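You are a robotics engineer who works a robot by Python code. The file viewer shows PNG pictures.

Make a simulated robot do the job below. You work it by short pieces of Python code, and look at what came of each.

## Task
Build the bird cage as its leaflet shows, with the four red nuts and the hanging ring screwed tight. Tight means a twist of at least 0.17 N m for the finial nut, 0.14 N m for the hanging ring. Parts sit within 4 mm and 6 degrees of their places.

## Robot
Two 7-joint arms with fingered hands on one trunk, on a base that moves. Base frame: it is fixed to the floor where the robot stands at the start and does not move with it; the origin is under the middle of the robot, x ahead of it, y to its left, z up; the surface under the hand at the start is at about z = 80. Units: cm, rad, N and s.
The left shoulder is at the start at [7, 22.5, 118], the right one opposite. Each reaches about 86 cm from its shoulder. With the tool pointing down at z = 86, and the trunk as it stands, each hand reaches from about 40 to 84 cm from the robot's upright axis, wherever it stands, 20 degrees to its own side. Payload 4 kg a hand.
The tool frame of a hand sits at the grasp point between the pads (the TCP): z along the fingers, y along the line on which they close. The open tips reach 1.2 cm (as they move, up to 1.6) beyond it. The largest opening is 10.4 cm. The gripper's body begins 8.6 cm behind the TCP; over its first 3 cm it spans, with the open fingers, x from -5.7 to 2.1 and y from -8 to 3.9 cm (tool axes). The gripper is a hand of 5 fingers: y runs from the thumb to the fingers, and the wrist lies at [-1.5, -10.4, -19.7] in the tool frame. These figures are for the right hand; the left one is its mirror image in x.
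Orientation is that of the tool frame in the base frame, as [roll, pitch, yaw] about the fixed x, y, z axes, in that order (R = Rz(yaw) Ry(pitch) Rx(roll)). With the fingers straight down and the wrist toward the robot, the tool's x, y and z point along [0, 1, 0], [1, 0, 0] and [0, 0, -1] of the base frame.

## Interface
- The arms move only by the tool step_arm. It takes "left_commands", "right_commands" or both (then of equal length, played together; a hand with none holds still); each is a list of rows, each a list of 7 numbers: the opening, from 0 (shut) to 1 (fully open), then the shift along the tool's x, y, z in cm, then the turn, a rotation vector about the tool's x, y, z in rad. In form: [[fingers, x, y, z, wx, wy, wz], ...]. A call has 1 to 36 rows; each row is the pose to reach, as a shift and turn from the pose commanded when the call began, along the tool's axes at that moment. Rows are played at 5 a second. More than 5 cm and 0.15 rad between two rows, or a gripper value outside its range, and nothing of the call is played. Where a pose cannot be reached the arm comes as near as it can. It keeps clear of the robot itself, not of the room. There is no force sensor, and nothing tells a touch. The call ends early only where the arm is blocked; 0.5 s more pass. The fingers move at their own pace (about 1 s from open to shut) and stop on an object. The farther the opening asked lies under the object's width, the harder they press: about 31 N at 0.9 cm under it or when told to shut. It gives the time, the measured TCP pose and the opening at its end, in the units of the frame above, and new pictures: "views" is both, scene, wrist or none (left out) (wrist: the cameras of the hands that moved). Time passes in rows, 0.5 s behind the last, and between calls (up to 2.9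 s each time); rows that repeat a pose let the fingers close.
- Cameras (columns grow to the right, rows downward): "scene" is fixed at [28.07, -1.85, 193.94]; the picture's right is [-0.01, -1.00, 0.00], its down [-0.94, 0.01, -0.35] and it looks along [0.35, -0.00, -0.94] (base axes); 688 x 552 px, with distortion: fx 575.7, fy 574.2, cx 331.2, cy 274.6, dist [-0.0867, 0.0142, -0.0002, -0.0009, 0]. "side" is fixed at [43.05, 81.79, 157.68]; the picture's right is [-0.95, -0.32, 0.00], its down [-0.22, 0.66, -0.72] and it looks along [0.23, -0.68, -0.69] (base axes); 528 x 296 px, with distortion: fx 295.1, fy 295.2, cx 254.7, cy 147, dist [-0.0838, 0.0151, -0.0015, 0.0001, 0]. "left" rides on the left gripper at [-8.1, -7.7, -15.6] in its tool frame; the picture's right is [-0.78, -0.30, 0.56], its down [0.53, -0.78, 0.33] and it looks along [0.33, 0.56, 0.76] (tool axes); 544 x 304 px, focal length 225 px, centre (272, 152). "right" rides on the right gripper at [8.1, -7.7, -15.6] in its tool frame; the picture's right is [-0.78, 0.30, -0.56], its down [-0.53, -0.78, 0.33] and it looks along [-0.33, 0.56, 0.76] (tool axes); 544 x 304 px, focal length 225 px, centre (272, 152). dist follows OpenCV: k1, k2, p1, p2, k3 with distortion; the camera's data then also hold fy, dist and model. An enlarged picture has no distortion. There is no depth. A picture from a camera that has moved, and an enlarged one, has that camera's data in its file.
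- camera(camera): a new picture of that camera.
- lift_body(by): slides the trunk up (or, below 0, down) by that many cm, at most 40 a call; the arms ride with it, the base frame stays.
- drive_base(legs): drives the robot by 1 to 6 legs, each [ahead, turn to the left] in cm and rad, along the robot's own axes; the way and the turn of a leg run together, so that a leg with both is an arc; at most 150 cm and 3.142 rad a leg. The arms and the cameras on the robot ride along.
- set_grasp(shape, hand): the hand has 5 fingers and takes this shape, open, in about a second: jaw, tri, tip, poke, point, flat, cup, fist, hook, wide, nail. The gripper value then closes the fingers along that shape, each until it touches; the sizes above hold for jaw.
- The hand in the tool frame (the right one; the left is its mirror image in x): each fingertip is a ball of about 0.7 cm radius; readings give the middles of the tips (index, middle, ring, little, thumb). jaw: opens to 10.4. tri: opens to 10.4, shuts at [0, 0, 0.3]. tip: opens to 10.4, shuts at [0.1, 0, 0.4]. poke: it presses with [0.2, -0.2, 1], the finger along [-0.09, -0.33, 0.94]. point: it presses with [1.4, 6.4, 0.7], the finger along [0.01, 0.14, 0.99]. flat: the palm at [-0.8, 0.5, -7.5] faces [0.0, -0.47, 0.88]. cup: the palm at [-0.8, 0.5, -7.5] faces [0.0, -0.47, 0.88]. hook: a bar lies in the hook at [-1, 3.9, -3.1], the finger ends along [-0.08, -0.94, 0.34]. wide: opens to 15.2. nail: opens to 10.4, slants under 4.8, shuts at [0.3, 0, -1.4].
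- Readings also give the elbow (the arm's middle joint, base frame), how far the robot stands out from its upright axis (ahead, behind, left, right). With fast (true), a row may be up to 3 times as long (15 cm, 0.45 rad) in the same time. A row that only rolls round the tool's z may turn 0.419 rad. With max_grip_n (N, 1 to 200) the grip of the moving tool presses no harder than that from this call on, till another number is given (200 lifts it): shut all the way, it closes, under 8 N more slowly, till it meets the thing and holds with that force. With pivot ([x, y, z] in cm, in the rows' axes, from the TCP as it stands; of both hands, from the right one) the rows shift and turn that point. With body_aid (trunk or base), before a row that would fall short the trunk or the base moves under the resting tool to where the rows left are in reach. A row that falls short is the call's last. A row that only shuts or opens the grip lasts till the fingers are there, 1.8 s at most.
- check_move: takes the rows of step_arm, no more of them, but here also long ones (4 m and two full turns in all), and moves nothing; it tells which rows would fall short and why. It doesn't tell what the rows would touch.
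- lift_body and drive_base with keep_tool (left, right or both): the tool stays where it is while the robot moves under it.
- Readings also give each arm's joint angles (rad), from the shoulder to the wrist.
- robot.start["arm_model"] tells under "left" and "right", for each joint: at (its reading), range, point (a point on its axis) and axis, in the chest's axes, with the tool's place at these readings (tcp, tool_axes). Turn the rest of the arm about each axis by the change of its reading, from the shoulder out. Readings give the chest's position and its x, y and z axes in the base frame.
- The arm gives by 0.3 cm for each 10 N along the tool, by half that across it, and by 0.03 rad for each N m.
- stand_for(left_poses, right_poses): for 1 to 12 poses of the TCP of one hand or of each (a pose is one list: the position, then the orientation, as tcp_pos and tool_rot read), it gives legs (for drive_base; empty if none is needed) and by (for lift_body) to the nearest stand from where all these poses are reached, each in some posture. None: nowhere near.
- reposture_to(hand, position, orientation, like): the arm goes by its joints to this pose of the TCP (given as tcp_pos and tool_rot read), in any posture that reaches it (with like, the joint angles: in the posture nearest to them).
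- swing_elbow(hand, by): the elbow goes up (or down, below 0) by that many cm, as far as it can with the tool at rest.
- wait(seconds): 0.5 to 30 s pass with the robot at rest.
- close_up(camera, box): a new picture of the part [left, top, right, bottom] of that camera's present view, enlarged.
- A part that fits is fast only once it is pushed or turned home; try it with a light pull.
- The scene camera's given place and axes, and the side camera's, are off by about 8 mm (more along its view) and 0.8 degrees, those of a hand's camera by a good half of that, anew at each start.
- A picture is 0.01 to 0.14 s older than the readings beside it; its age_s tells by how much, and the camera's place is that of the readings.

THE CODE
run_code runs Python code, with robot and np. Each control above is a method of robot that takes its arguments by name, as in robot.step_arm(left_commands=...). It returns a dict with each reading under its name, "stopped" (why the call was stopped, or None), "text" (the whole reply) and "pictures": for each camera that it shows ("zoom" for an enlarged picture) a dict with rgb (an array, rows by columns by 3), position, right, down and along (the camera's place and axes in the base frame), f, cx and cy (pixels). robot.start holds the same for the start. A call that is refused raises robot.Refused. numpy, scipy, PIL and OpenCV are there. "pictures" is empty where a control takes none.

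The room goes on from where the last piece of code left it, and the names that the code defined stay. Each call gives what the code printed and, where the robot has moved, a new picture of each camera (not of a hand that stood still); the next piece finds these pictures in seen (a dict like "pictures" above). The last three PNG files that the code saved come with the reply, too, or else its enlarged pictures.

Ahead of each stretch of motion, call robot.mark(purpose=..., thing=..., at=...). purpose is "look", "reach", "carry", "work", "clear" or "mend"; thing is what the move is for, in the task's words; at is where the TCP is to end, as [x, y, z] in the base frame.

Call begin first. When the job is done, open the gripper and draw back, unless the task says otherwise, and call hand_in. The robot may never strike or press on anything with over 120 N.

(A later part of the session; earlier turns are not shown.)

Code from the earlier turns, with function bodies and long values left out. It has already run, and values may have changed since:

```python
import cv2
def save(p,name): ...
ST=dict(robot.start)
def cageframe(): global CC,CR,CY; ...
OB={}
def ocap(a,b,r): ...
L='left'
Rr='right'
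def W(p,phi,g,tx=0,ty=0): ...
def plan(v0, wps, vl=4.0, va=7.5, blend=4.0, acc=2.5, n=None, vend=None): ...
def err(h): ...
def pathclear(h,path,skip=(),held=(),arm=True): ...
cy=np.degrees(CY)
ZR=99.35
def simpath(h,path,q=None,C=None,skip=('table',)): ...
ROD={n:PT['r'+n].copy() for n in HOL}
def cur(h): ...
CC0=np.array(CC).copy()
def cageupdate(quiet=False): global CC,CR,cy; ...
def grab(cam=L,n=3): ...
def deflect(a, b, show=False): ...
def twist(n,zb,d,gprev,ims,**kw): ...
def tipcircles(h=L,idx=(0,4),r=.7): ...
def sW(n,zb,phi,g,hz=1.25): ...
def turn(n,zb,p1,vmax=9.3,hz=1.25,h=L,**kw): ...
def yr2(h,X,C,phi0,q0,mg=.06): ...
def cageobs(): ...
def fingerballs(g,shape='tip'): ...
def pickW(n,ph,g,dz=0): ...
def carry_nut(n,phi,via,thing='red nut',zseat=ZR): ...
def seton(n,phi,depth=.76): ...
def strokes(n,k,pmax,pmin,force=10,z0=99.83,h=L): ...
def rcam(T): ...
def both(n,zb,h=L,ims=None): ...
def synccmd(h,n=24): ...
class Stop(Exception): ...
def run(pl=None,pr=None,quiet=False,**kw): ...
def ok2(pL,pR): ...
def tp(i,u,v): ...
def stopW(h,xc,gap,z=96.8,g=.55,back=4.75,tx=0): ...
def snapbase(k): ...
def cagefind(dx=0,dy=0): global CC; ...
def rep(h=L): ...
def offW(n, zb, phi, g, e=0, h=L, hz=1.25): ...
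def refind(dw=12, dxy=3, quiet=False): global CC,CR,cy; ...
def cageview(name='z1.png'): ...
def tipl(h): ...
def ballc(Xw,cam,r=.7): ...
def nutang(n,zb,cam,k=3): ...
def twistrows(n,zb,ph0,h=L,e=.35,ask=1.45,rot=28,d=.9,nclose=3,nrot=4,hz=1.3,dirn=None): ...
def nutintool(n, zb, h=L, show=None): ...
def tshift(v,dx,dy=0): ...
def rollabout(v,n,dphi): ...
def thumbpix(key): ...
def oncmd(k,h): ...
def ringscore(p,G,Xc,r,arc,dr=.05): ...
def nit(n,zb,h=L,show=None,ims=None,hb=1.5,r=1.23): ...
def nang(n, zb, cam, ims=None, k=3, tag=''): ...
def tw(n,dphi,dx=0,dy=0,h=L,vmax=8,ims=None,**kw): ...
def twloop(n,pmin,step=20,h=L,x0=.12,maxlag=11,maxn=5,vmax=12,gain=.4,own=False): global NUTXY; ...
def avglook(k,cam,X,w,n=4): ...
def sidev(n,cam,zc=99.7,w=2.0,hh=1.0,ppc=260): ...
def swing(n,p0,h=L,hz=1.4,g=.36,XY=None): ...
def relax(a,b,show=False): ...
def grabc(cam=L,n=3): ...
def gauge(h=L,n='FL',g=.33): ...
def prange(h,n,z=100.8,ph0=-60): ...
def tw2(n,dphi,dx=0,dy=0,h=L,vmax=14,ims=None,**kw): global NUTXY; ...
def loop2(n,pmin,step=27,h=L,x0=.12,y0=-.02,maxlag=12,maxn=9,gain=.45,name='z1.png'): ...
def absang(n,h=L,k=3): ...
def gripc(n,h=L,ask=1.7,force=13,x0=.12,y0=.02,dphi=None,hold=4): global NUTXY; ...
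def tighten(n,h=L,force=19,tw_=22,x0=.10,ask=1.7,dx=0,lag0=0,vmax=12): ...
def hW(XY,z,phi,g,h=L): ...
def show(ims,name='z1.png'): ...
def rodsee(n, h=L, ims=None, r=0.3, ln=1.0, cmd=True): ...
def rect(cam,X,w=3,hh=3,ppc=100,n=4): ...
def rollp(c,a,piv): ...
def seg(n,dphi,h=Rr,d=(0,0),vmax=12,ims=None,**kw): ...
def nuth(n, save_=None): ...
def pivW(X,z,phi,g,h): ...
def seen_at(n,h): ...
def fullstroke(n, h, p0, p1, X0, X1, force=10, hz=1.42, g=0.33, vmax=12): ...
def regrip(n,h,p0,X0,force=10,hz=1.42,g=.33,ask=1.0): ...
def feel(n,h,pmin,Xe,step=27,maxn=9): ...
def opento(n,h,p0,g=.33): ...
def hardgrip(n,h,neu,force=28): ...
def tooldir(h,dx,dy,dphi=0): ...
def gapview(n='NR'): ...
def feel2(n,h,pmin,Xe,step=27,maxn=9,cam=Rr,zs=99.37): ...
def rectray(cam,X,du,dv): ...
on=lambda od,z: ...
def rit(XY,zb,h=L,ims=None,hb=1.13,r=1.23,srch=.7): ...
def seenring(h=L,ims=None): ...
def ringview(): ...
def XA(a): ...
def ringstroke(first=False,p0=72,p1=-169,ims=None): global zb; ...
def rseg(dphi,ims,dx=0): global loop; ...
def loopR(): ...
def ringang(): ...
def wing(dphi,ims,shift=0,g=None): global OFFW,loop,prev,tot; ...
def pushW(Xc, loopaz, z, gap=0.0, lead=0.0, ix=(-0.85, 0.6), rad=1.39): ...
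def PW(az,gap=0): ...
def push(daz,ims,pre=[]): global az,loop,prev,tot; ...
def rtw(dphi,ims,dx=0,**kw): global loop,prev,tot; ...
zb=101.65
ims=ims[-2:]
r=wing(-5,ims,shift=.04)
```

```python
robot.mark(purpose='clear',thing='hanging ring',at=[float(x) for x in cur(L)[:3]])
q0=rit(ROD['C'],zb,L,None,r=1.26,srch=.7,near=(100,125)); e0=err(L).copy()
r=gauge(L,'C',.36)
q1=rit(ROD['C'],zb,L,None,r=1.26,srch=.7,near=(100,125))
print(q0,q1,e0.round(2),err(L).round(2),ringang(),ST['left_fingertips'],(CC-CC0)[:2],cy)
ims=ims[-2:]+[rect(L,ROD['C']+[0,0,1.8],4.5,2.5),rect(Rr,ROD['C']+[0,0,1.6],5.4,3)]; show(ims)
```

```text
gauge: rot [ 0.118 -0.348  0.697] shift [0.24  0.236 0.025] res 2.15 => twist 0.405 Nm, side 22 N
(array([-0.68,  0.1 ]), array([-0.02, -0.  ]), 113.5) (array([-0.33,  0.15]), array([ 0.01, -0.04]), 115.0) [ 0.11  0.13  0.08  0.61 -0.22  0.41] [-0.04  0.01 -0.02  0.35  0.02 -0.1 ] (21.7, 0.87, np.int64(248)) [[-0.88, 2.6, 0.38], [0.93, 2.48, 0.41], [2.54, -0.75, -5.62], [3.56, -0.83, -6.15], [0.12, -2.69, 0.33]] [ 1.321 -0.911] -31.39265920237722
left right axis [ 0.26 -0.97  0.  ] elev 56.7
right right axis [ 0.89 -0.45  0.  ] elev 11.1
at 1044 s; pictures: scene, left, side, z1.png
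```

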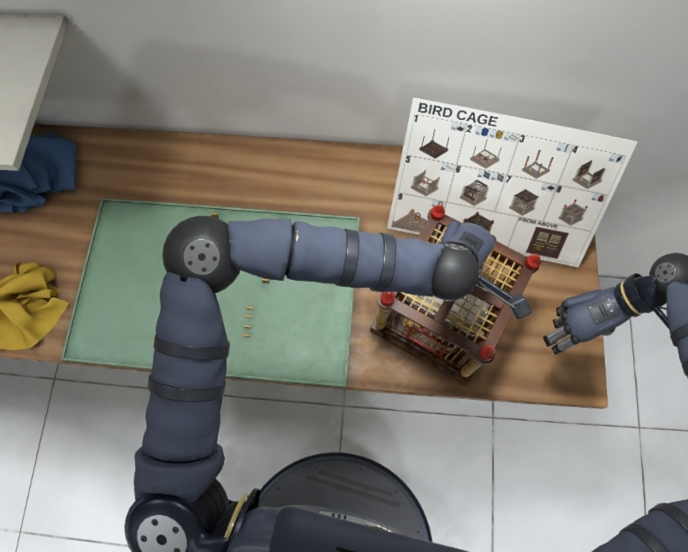

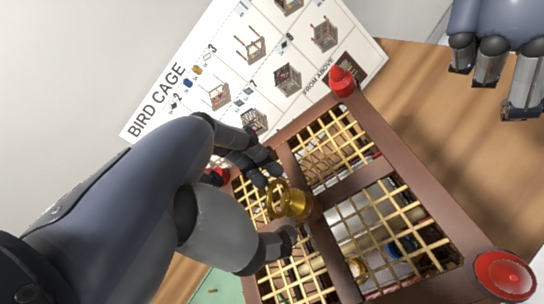

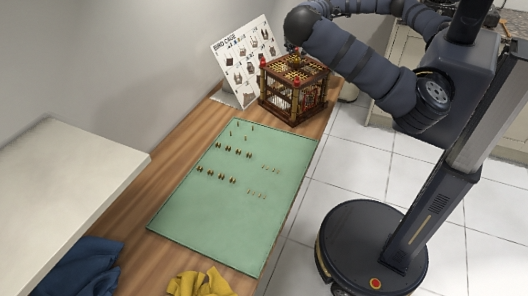

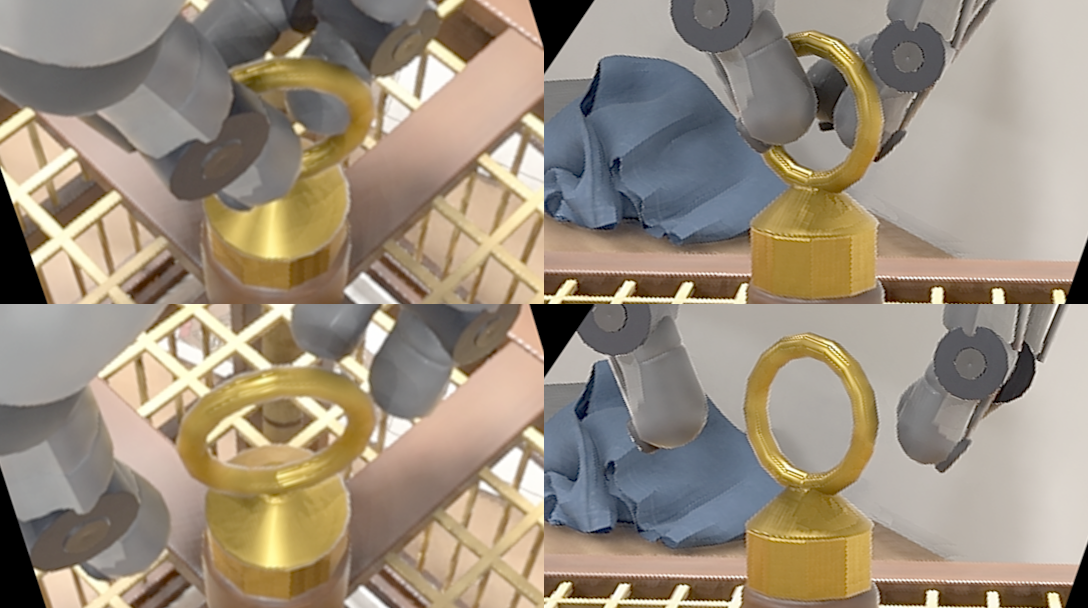

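```python
p=robot.camera(camera='right')['pictures']['right']; save(cv2.resize(p['rgb'],None,fx=2,fy=2,interpolation=cv2.INTER_CUBIC),'z1.png')
p=robot.close_up(camera='left',box=[110,0,400,162])['pictures']['zoom']; save(p['rgb'],'z2.png')
p=robot.close_up(camera='left',box=[230,110,544,304])['pictures']['zoom']; save(p['rgb'],'z3.png')
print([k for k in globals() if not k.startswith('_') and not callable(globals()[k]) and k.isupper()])
print(robot.start['left_tcp_pos'],robot.start['right_tcp_pos'],robot.start['left_tool_rot'],robot.start['right_tool_rot'])
```

```text
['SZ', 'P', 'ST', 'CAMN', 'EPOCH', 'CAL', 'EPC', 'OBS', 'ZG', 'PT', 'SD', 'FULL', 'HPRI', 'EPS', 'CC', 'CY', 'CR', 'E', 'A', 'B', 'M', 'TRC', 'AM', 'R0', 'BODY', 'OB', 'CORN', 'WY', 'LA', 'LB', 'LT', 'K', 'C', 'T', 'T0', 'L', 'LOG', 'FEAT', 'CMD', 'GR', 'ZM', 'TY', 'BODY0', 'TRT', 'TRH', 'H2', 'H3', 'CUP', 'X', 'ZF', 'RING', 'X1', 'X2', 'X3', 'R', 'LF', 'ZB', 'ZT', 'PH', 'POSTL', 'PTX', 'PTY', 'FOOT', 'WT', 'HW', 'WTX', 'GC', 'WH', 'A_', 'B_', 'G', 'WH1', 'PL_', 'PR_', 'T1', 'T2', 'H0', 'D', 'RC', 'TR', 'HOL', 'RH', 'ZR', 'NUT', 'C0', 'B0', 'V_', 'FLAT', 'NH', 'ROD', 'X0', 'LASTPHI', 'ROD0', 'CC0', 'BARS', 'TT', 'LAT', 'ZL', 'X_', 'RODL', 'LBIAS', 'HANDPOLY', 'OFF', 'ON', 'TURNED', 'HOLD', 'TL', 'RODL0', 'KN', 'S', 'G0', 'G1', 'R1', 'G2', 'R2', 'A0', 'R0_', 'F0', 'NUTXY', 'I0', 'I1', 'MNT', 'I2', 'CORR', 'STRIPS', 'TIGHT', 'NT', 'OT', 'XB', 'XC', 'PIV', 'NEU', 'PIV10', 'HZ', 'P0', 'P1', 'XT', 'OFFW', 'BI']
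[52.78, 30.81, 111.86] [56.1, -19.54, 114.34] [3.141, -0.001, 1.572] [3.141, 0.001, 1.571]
at 1044 s; pictures: z1.png, z2.png, z3.png
```

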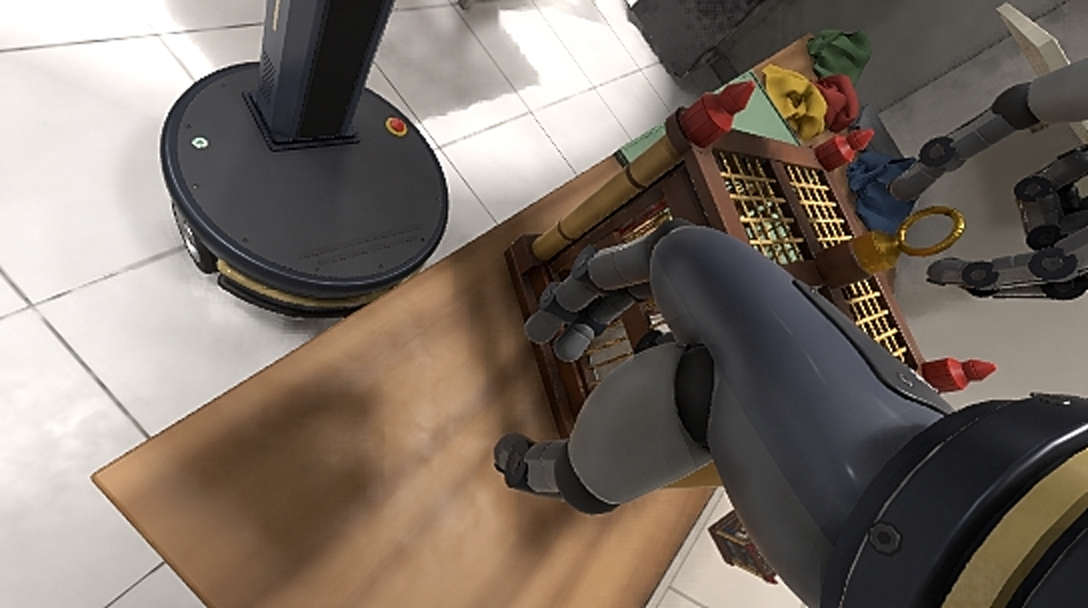

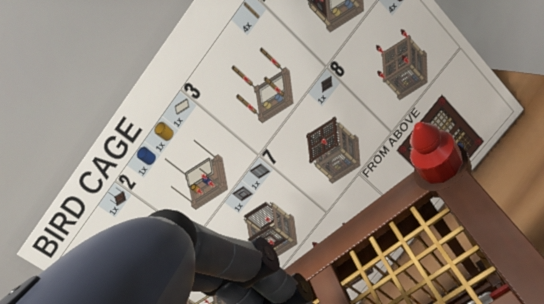

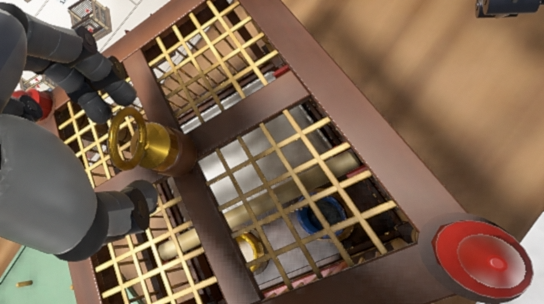

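```python
cL=cur(L); cR=cur(Rr); print(cL,cR)
pl=plan(cL,[W([*cL[:2],111.5],cL[3],.42),W([54,-8,115],-25,.55),W([50,12,114],-15,.6)])
pr=plan(cR,[W([44,-46,103],90,.6)])
print(len(pl),len(pr)); print(pl.round(1)); print(pr.round(1))
```

```text
[ 62.071 -23.559 105.33  -33.      0.      0.      0.36 ] [ 52.4 -44.   95.  108.    0.    0.    0.4]
14 6
[[ 62.1 -23.6 106.5 -33.    0.    0.    0.4]
 [ 62.  -23.5 109.2 -33.    0.    0.    0.4]
 [ 60.9 -21.3 111.9 -31.9   0.    0.    0.4]
 [ 59.2 -18.1 112.7 -30.2   0.    0.    0.5]
 [ 57.6 -14.9 113.5 -28.5   0.    0.    0.5]
 [ 55.9 -11.6 114.2 -26.8   0.    0.    0.5]
 [ 54.4  -8.2 114.7 -25.1   0.    0.    0.5]
 [ 53.3  -4.6 114.8 -23.3   0.    0.    0.6]
 [ 52.6  -0.9 114.6 -21.5   0.    0.    0.6]
 [ 51.9   2.7 114.5 -19.6   0.    0.    0.6]
 [ 51.1   6.4 114.3 -17.8   0.    0.    0.6]
 [ 50.5   9.4 114.1 -16.3   0.    0.    0.6]
 [ 50.1  11.3 114.  -15.4   0.    0.    0.6]
 [ 50.   12.  114.  -15.    0.    0.    0.6]]
[[ 51.6 -44.2  95.7 106.4   0.    0.    0.4]
 [ 49.9 -44.6  97.3 102.7   0.    0.    0.5]
 [ 47.6 -45.1  99.6  97.7   0.    0.    0.5]
 [ 45.7 -45.6 101.4  93.6   0.    0.    0.6]
 [ 44.5 -45.9 102.6  91.    0.    0.    0.6]
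 [ 44.  -46.  103.   90.    0.    0.    0.6]]
at 1044 s; pictures: none, as the robot has not moved
```

```python
cageobs(); OB['ringtop']=ocap([*ROD['C'][:2],102],[*ROD['C'][:2],104.9],1.6)
pl=plan(cL,[W([*cL[:2],113],cL[3],.42),W([54,-8,115.5],-25,.55),W([50,12,114],-15,.6)],blend=[3.5,4])
pr=plan(cR,[W([44,-46,103],90,.6)],n=len(pl))
print(ok2(pl,pr)); pathclear(L,pl[1:]); pathclear(Rr,pr); print(pl[:5].round(1))
try: print(simpath(L,pl)); print(simpath(Rr,pr))
except Exception as ex: print(ex)
```

```text
left hand would fall short: row 13, 14 (row 13: joint 4 at its end (1 is at the shoulder); short by 2.0 cm and 0.017 rad; the last pose is in reach with the trunk moved by -5.0 cm; with body_aid the robot looks for a place from which the rows are in reach)
False
rows 13 hand (2.5, 'ringtop', 32, 0) arm (20.5, 'ringtop', 0, 0) held (99,)
rows 14 hand (6.2, 'roof', 23, 0) arm (16.9, 'cnutFR', 0, 0) held (99,)
[[ 62.1 -23.6 106.6 -33.    0.    0.    0.4]
 [ 62.1 -23.6 109.3 -33.    0.    0.    0.4]
 [ 61.4 -22.3 112.8 -32.3   0.    0.    0.4]
 [ 59.7 -19.  113.7 -30.7   0.    0.    0.5]
 [ 58.  -15.6 114.3 -28.9   0.    0.    0.5]]
(array([ 2.218,  1.333, -1.425,  2.493,  1.686, -1.675,  1.251]), (np.float64(0.02), 4, 11), np.float64(2.71), np.float64(0.14))
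(array([ 1.538,  1.208, -1.382,  1.627,  2.21 , -1.628, -1.383]), (np.float64(0.38), 6, 13), np.float64(0.0), np.float64(0.05))
at 1044 s; pictures: scene, side
```

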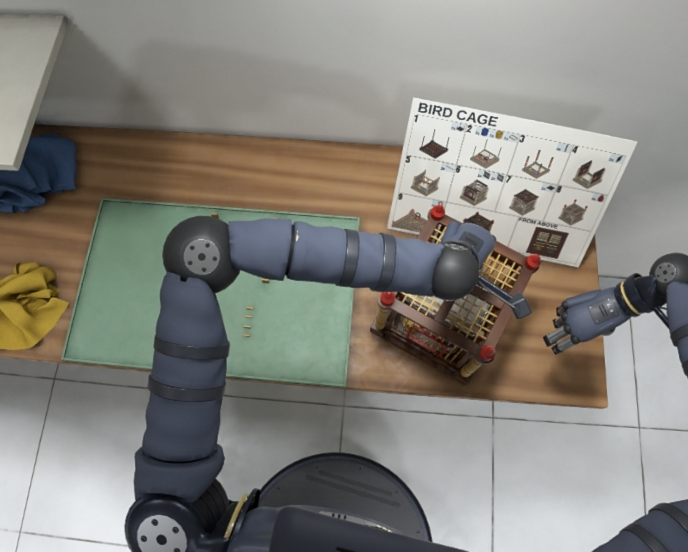

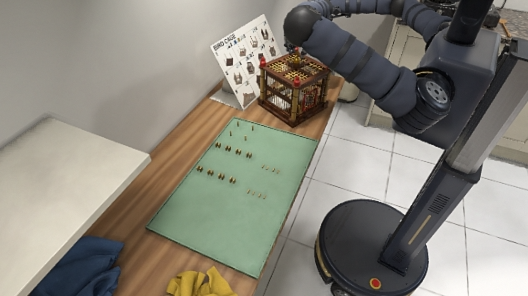

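```python
pl=plan(cL,[W([*cL[:2],113],cL[3],.42),W([59,3,114],-25,.7)],blend=[3.5])
pr=plan(cR,[W([44,-46,103],90,.7)],n=len(pl))
g_=ok2(pl,pr); print(g_); pathclear(L,pl[1:]); pathclear(Rr,pr); sp=simpath(L,pl); print(sp)
if g_ and sp[2]<.3:
    robot.mark(purpose='clear',thing='bird cage',at=[59,3,114])
    run(pl,pr)
    cageupdate(True); print((CC-CC0)[:2],cy)
```

```text
True
rows 10 hand (2.5, 'ringtop', 32, 0) arm (20.5, 'ringtop', 0, 0) held (99,)
rows 11 hand (6.3, 'roof', 23, 0) arm (17.1, 'cnutFR', 0, 0) held (99,)
(array([ 2.093,  1.033, -1.571,  2.234,  1.489, -1.452,  1.094]), (np.float64(0.28), 4, 10), np.float64(0.0), np.float64(0.12))
left t=1046.7 tcp [ 59.14   2.93 114.05 -25.08  -0.21   0.06] err [ 0.14 -0.07  0.05 -0.04 -0.21 -0.08] open 7.32 elbow [46.12, 39.27, 130.26] q [2.309, 1.018, -1.813, 2.236, 1.538, -1.335, 1.1] chest z 117.82
right t=1046.7 tcp [ 44.   -46.01 102.96  90.15   0.09  -0.11] err [ 0.   -0.01 -0.04 -0.09 -0.11  0.15] open 7.12 elbow [14.36, -57.99, 120.46] q [1.791, 1.211, -1.703, 1.628, 2.292, -1.559, -1.443] chest z 117.82
[ 1.325 -0.905] -31.404455730295542
at 1047 s; pictures: scene, right, left, side, 6116_zoom.png
```

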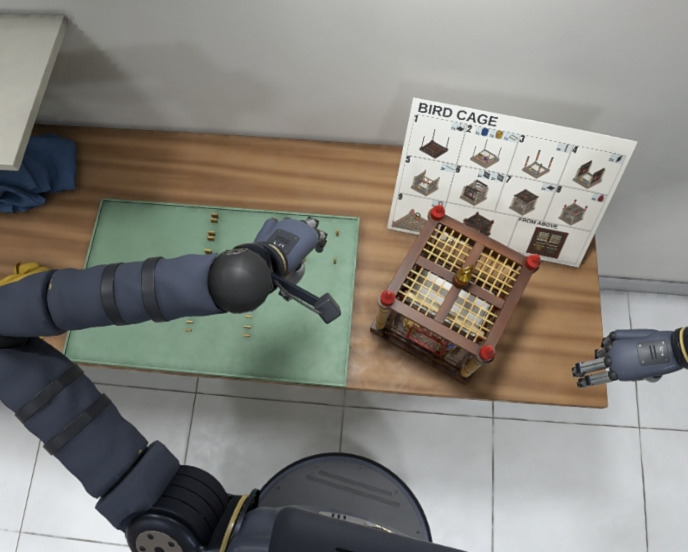

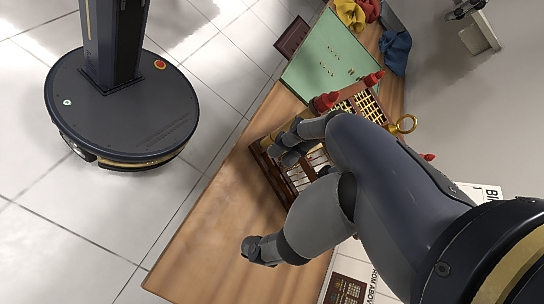

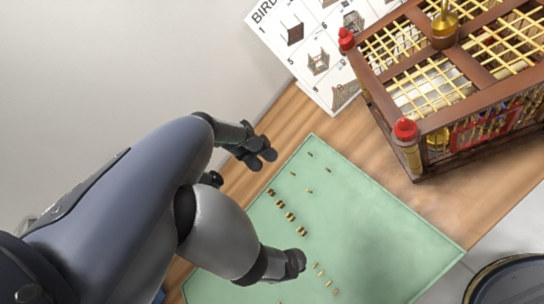

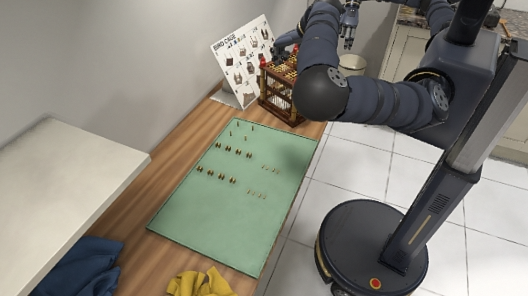

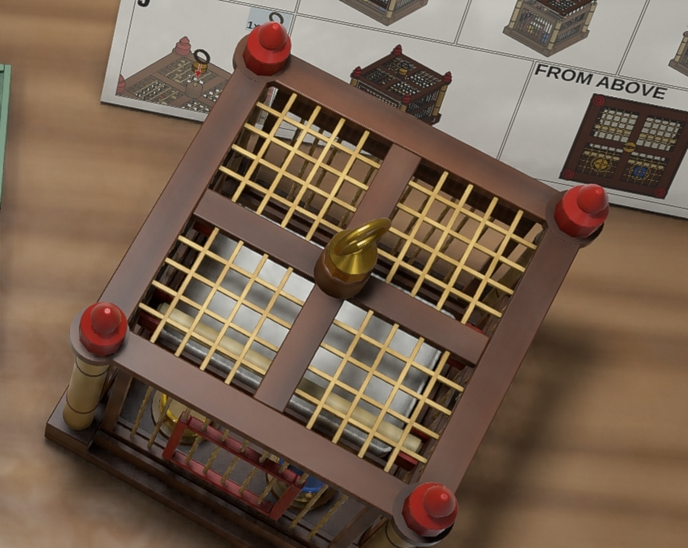

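```python
a=robot.close_up(camera='scene',box=[385,90,645,275])['pictures']['zoom']['rgb']; save(cv2.resize(a,None,fx=1.8,fy=1.8,interpolation=cv2.INTER_CUBIC),'z1.png')
b=robot.close_up(camera='left',box=[330,0,544,190])['pictures']['zoom']['rgb']
c=robot.close_up(camera='left',box=[400,85,544,175])['pictures']['zoom']['rgb']
d=robot.close_up(camera='scene',box=[365,285,505,390])['pictures']['zoom']['rgb']
e_=robot.close_up(camera='scene',box=[520,218,580,268])['pictures']['zoom']['rgb']
print(b.shape,c.shape,d.shape,e_.shape)
def pad(i,H=560,W_=700):
    s=min(H/i.shape[0],W_/i.shape[1]); j=cv2.resize(i,None,fx=s,fy=s,interpolation=cv2.INTER_CUBIC); o=np.zeros((H,W_,3),np.uint8); o[:j.shape[0],:j.shape[1]]=j[:H,:W_]; return o
save(np.vstack([np.hstack([pad(b),pad(c)]),np.hstack([pad(d),pad(e_)])]),'z2.png')
ims=[rect(Rr,ROD['C']+[0,0,0.8],6.3,3.5)]+[rect(h,np.r_[ROD[n][:2],ZR+1.8],4.5,2.5) for h,n in((Rr,'NR'),(Rr,'NL'),(Rr,'FR'),(L,'NL'),(L,'FL'))]; show(ims,'z3.png'); print(ringang())
```

```text
(304, 544, 3) (304, 544, 3) (548, 688, 3) (548, 688, 3)
right right axis [ 0.75 -0.66  0.  ] elev 21.3
right right axis [ 0.9  -0.44  0.  ] elev 30.7
right right axis [ 0.88 -0.47  0.  ] elev 19.9
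right right axis [ 0.5  -0.87  0.  ] elev 27.6
left right axis [-0.71 -0.7   0.  ] elev 64.0
left right axis [-0.61 -0.79  0.  ] elev 40.8
(10.7, 0.24, np.int64(148))
at 1047 s; pictures: z1.png, z2.png, z3.png
```

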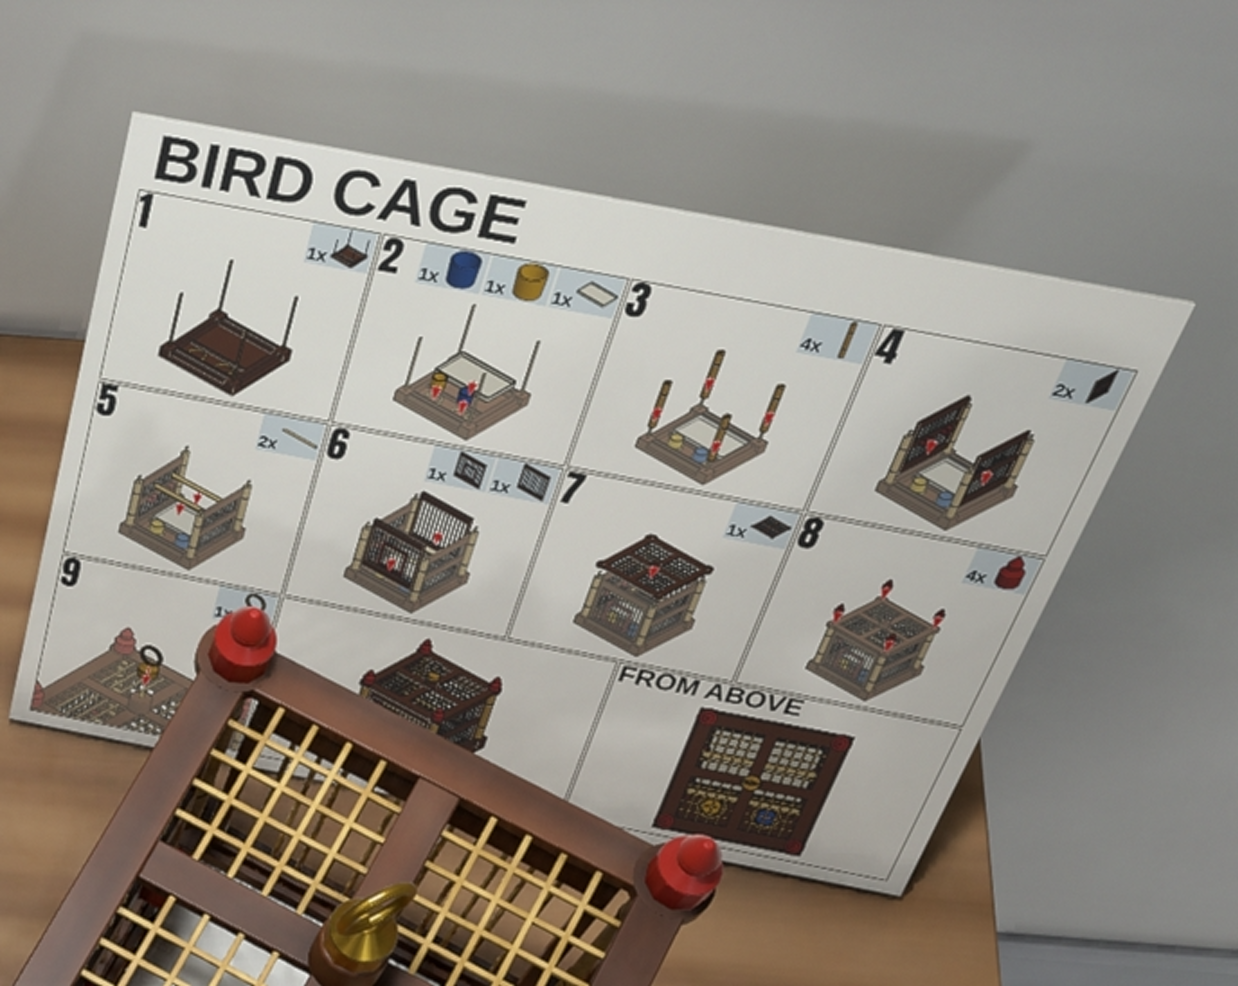

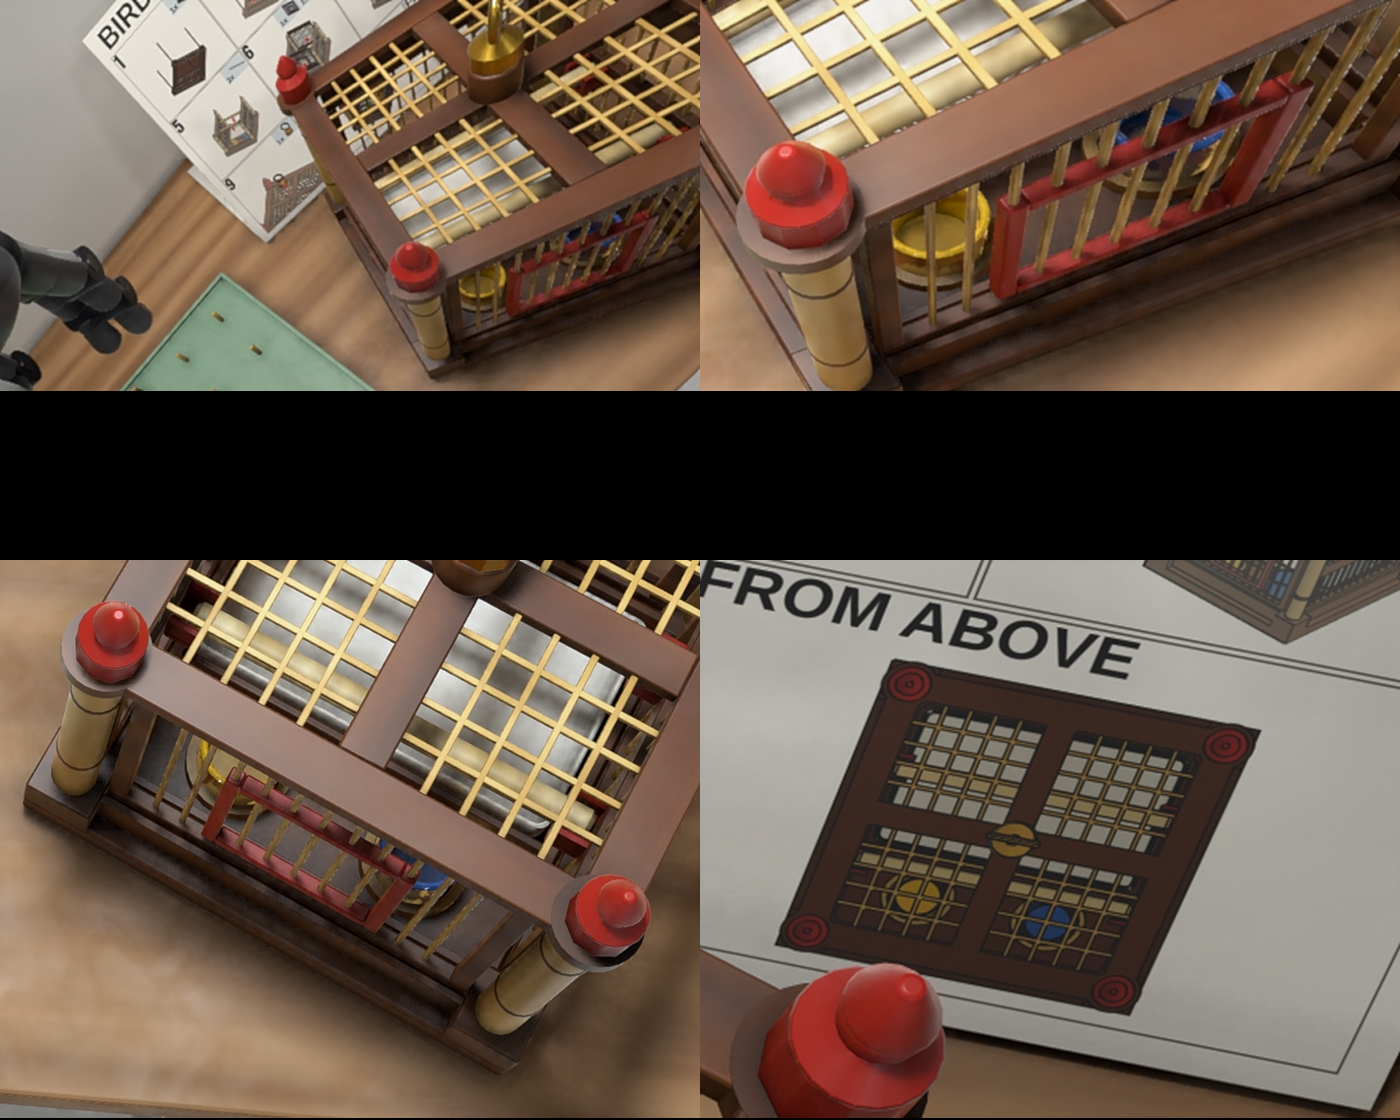

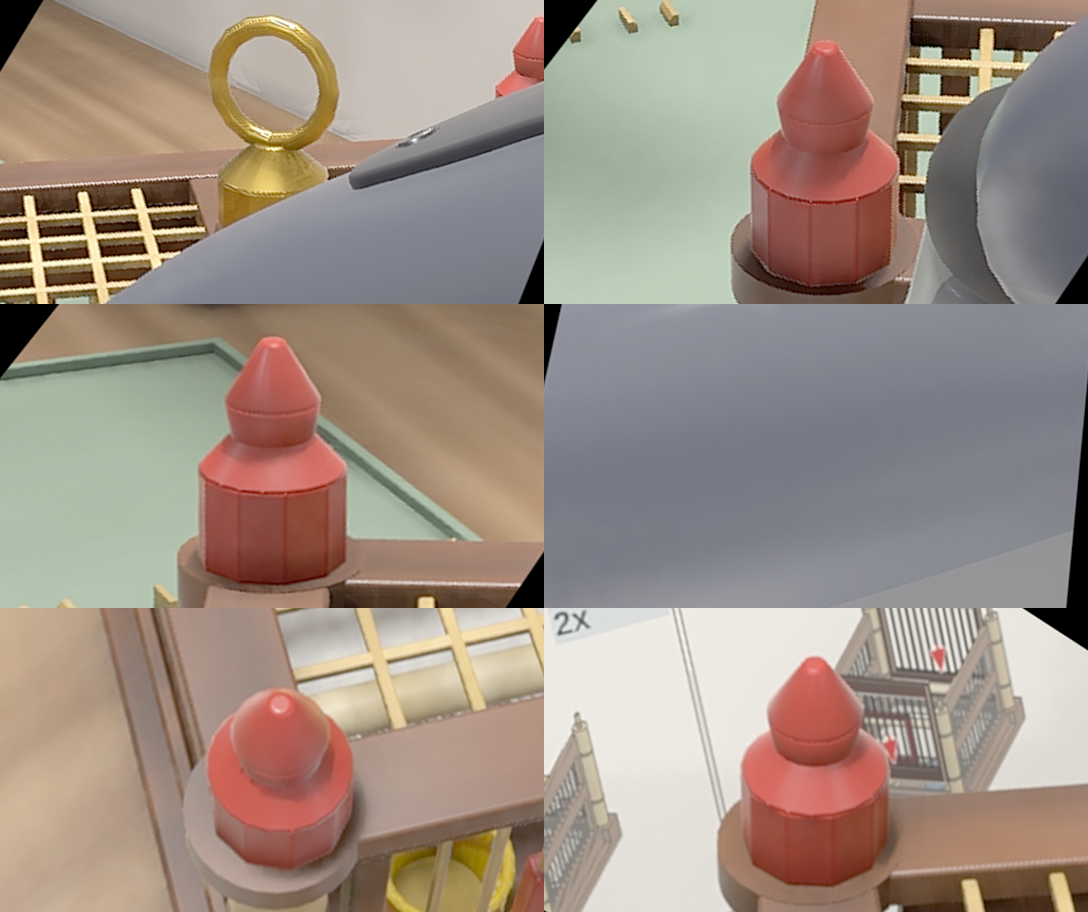

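```python
b=robot.close_up(camera='left',box=[440,0,544,60])['pictures']['zoom']['rgb']
c=robot.close_up(camera='left',box=[355,25,465,90])['pictures']['zoom']['rgb']
d=robot.close_up(camera='scene',box=[478,275,522,312])['pictures']['zoom']['rgb']
e_=robot.close_up(camera='scene',box=[405,245,449,282])['pictures']['zoom']['rgb']
f1=robot.close_up(camera='right',box=[245,120,345,215])['pictures']['zoom']['rgb']
f2=robot.close_up(camera='side',box=[252,60,312,125])['pictures']['zoom']['rgb']
save(np.vstack([np.hstack([pad(b,400),pad(c,400)]),np.hstack([pad(d),pad(e_)]),np.hstack([pad(f1,400),pad(f2,400)])]),'z2.png')
print('cage shift',(CC-CC0)[:2].round(2),'yaw',cy,CY)
```

```text
cage shift [ 1.33 -0.9 ] yaw -31.404455730295542 -0.2010069786299214
at 1047 s; pictures: z2.png
```

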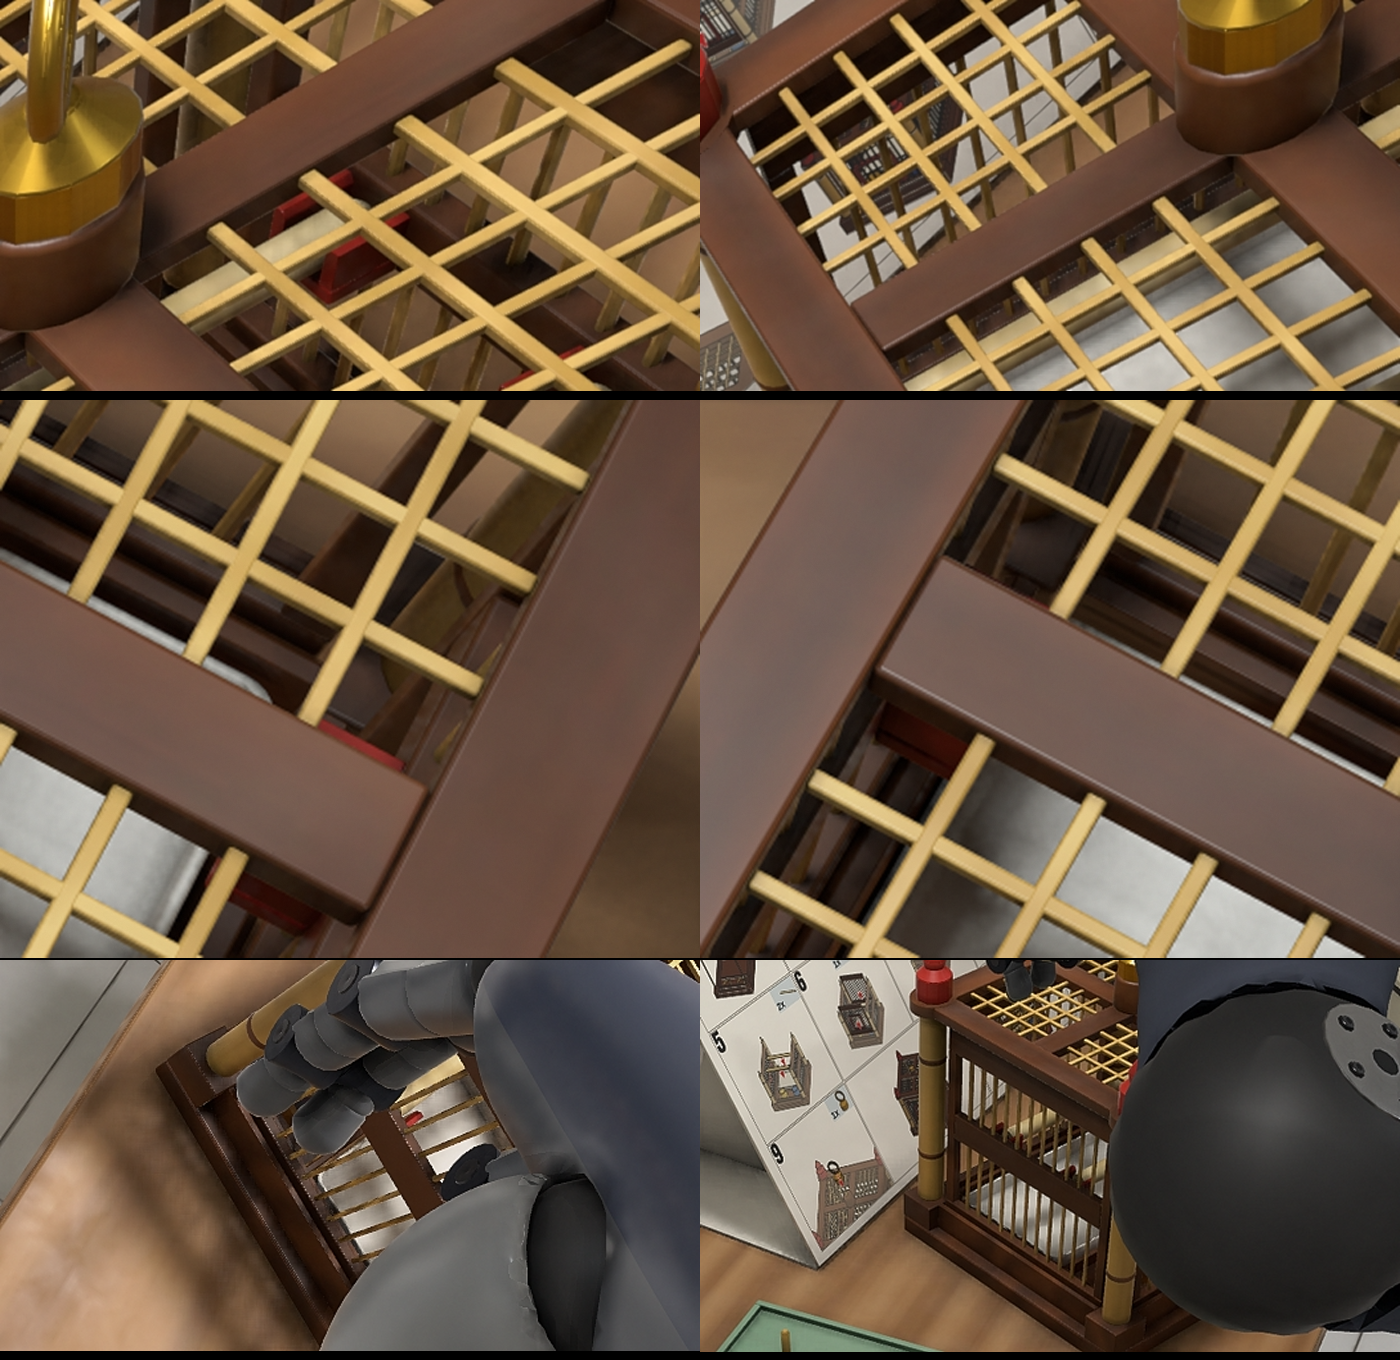

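Request:
hand_in()

```text
Handed in.
```

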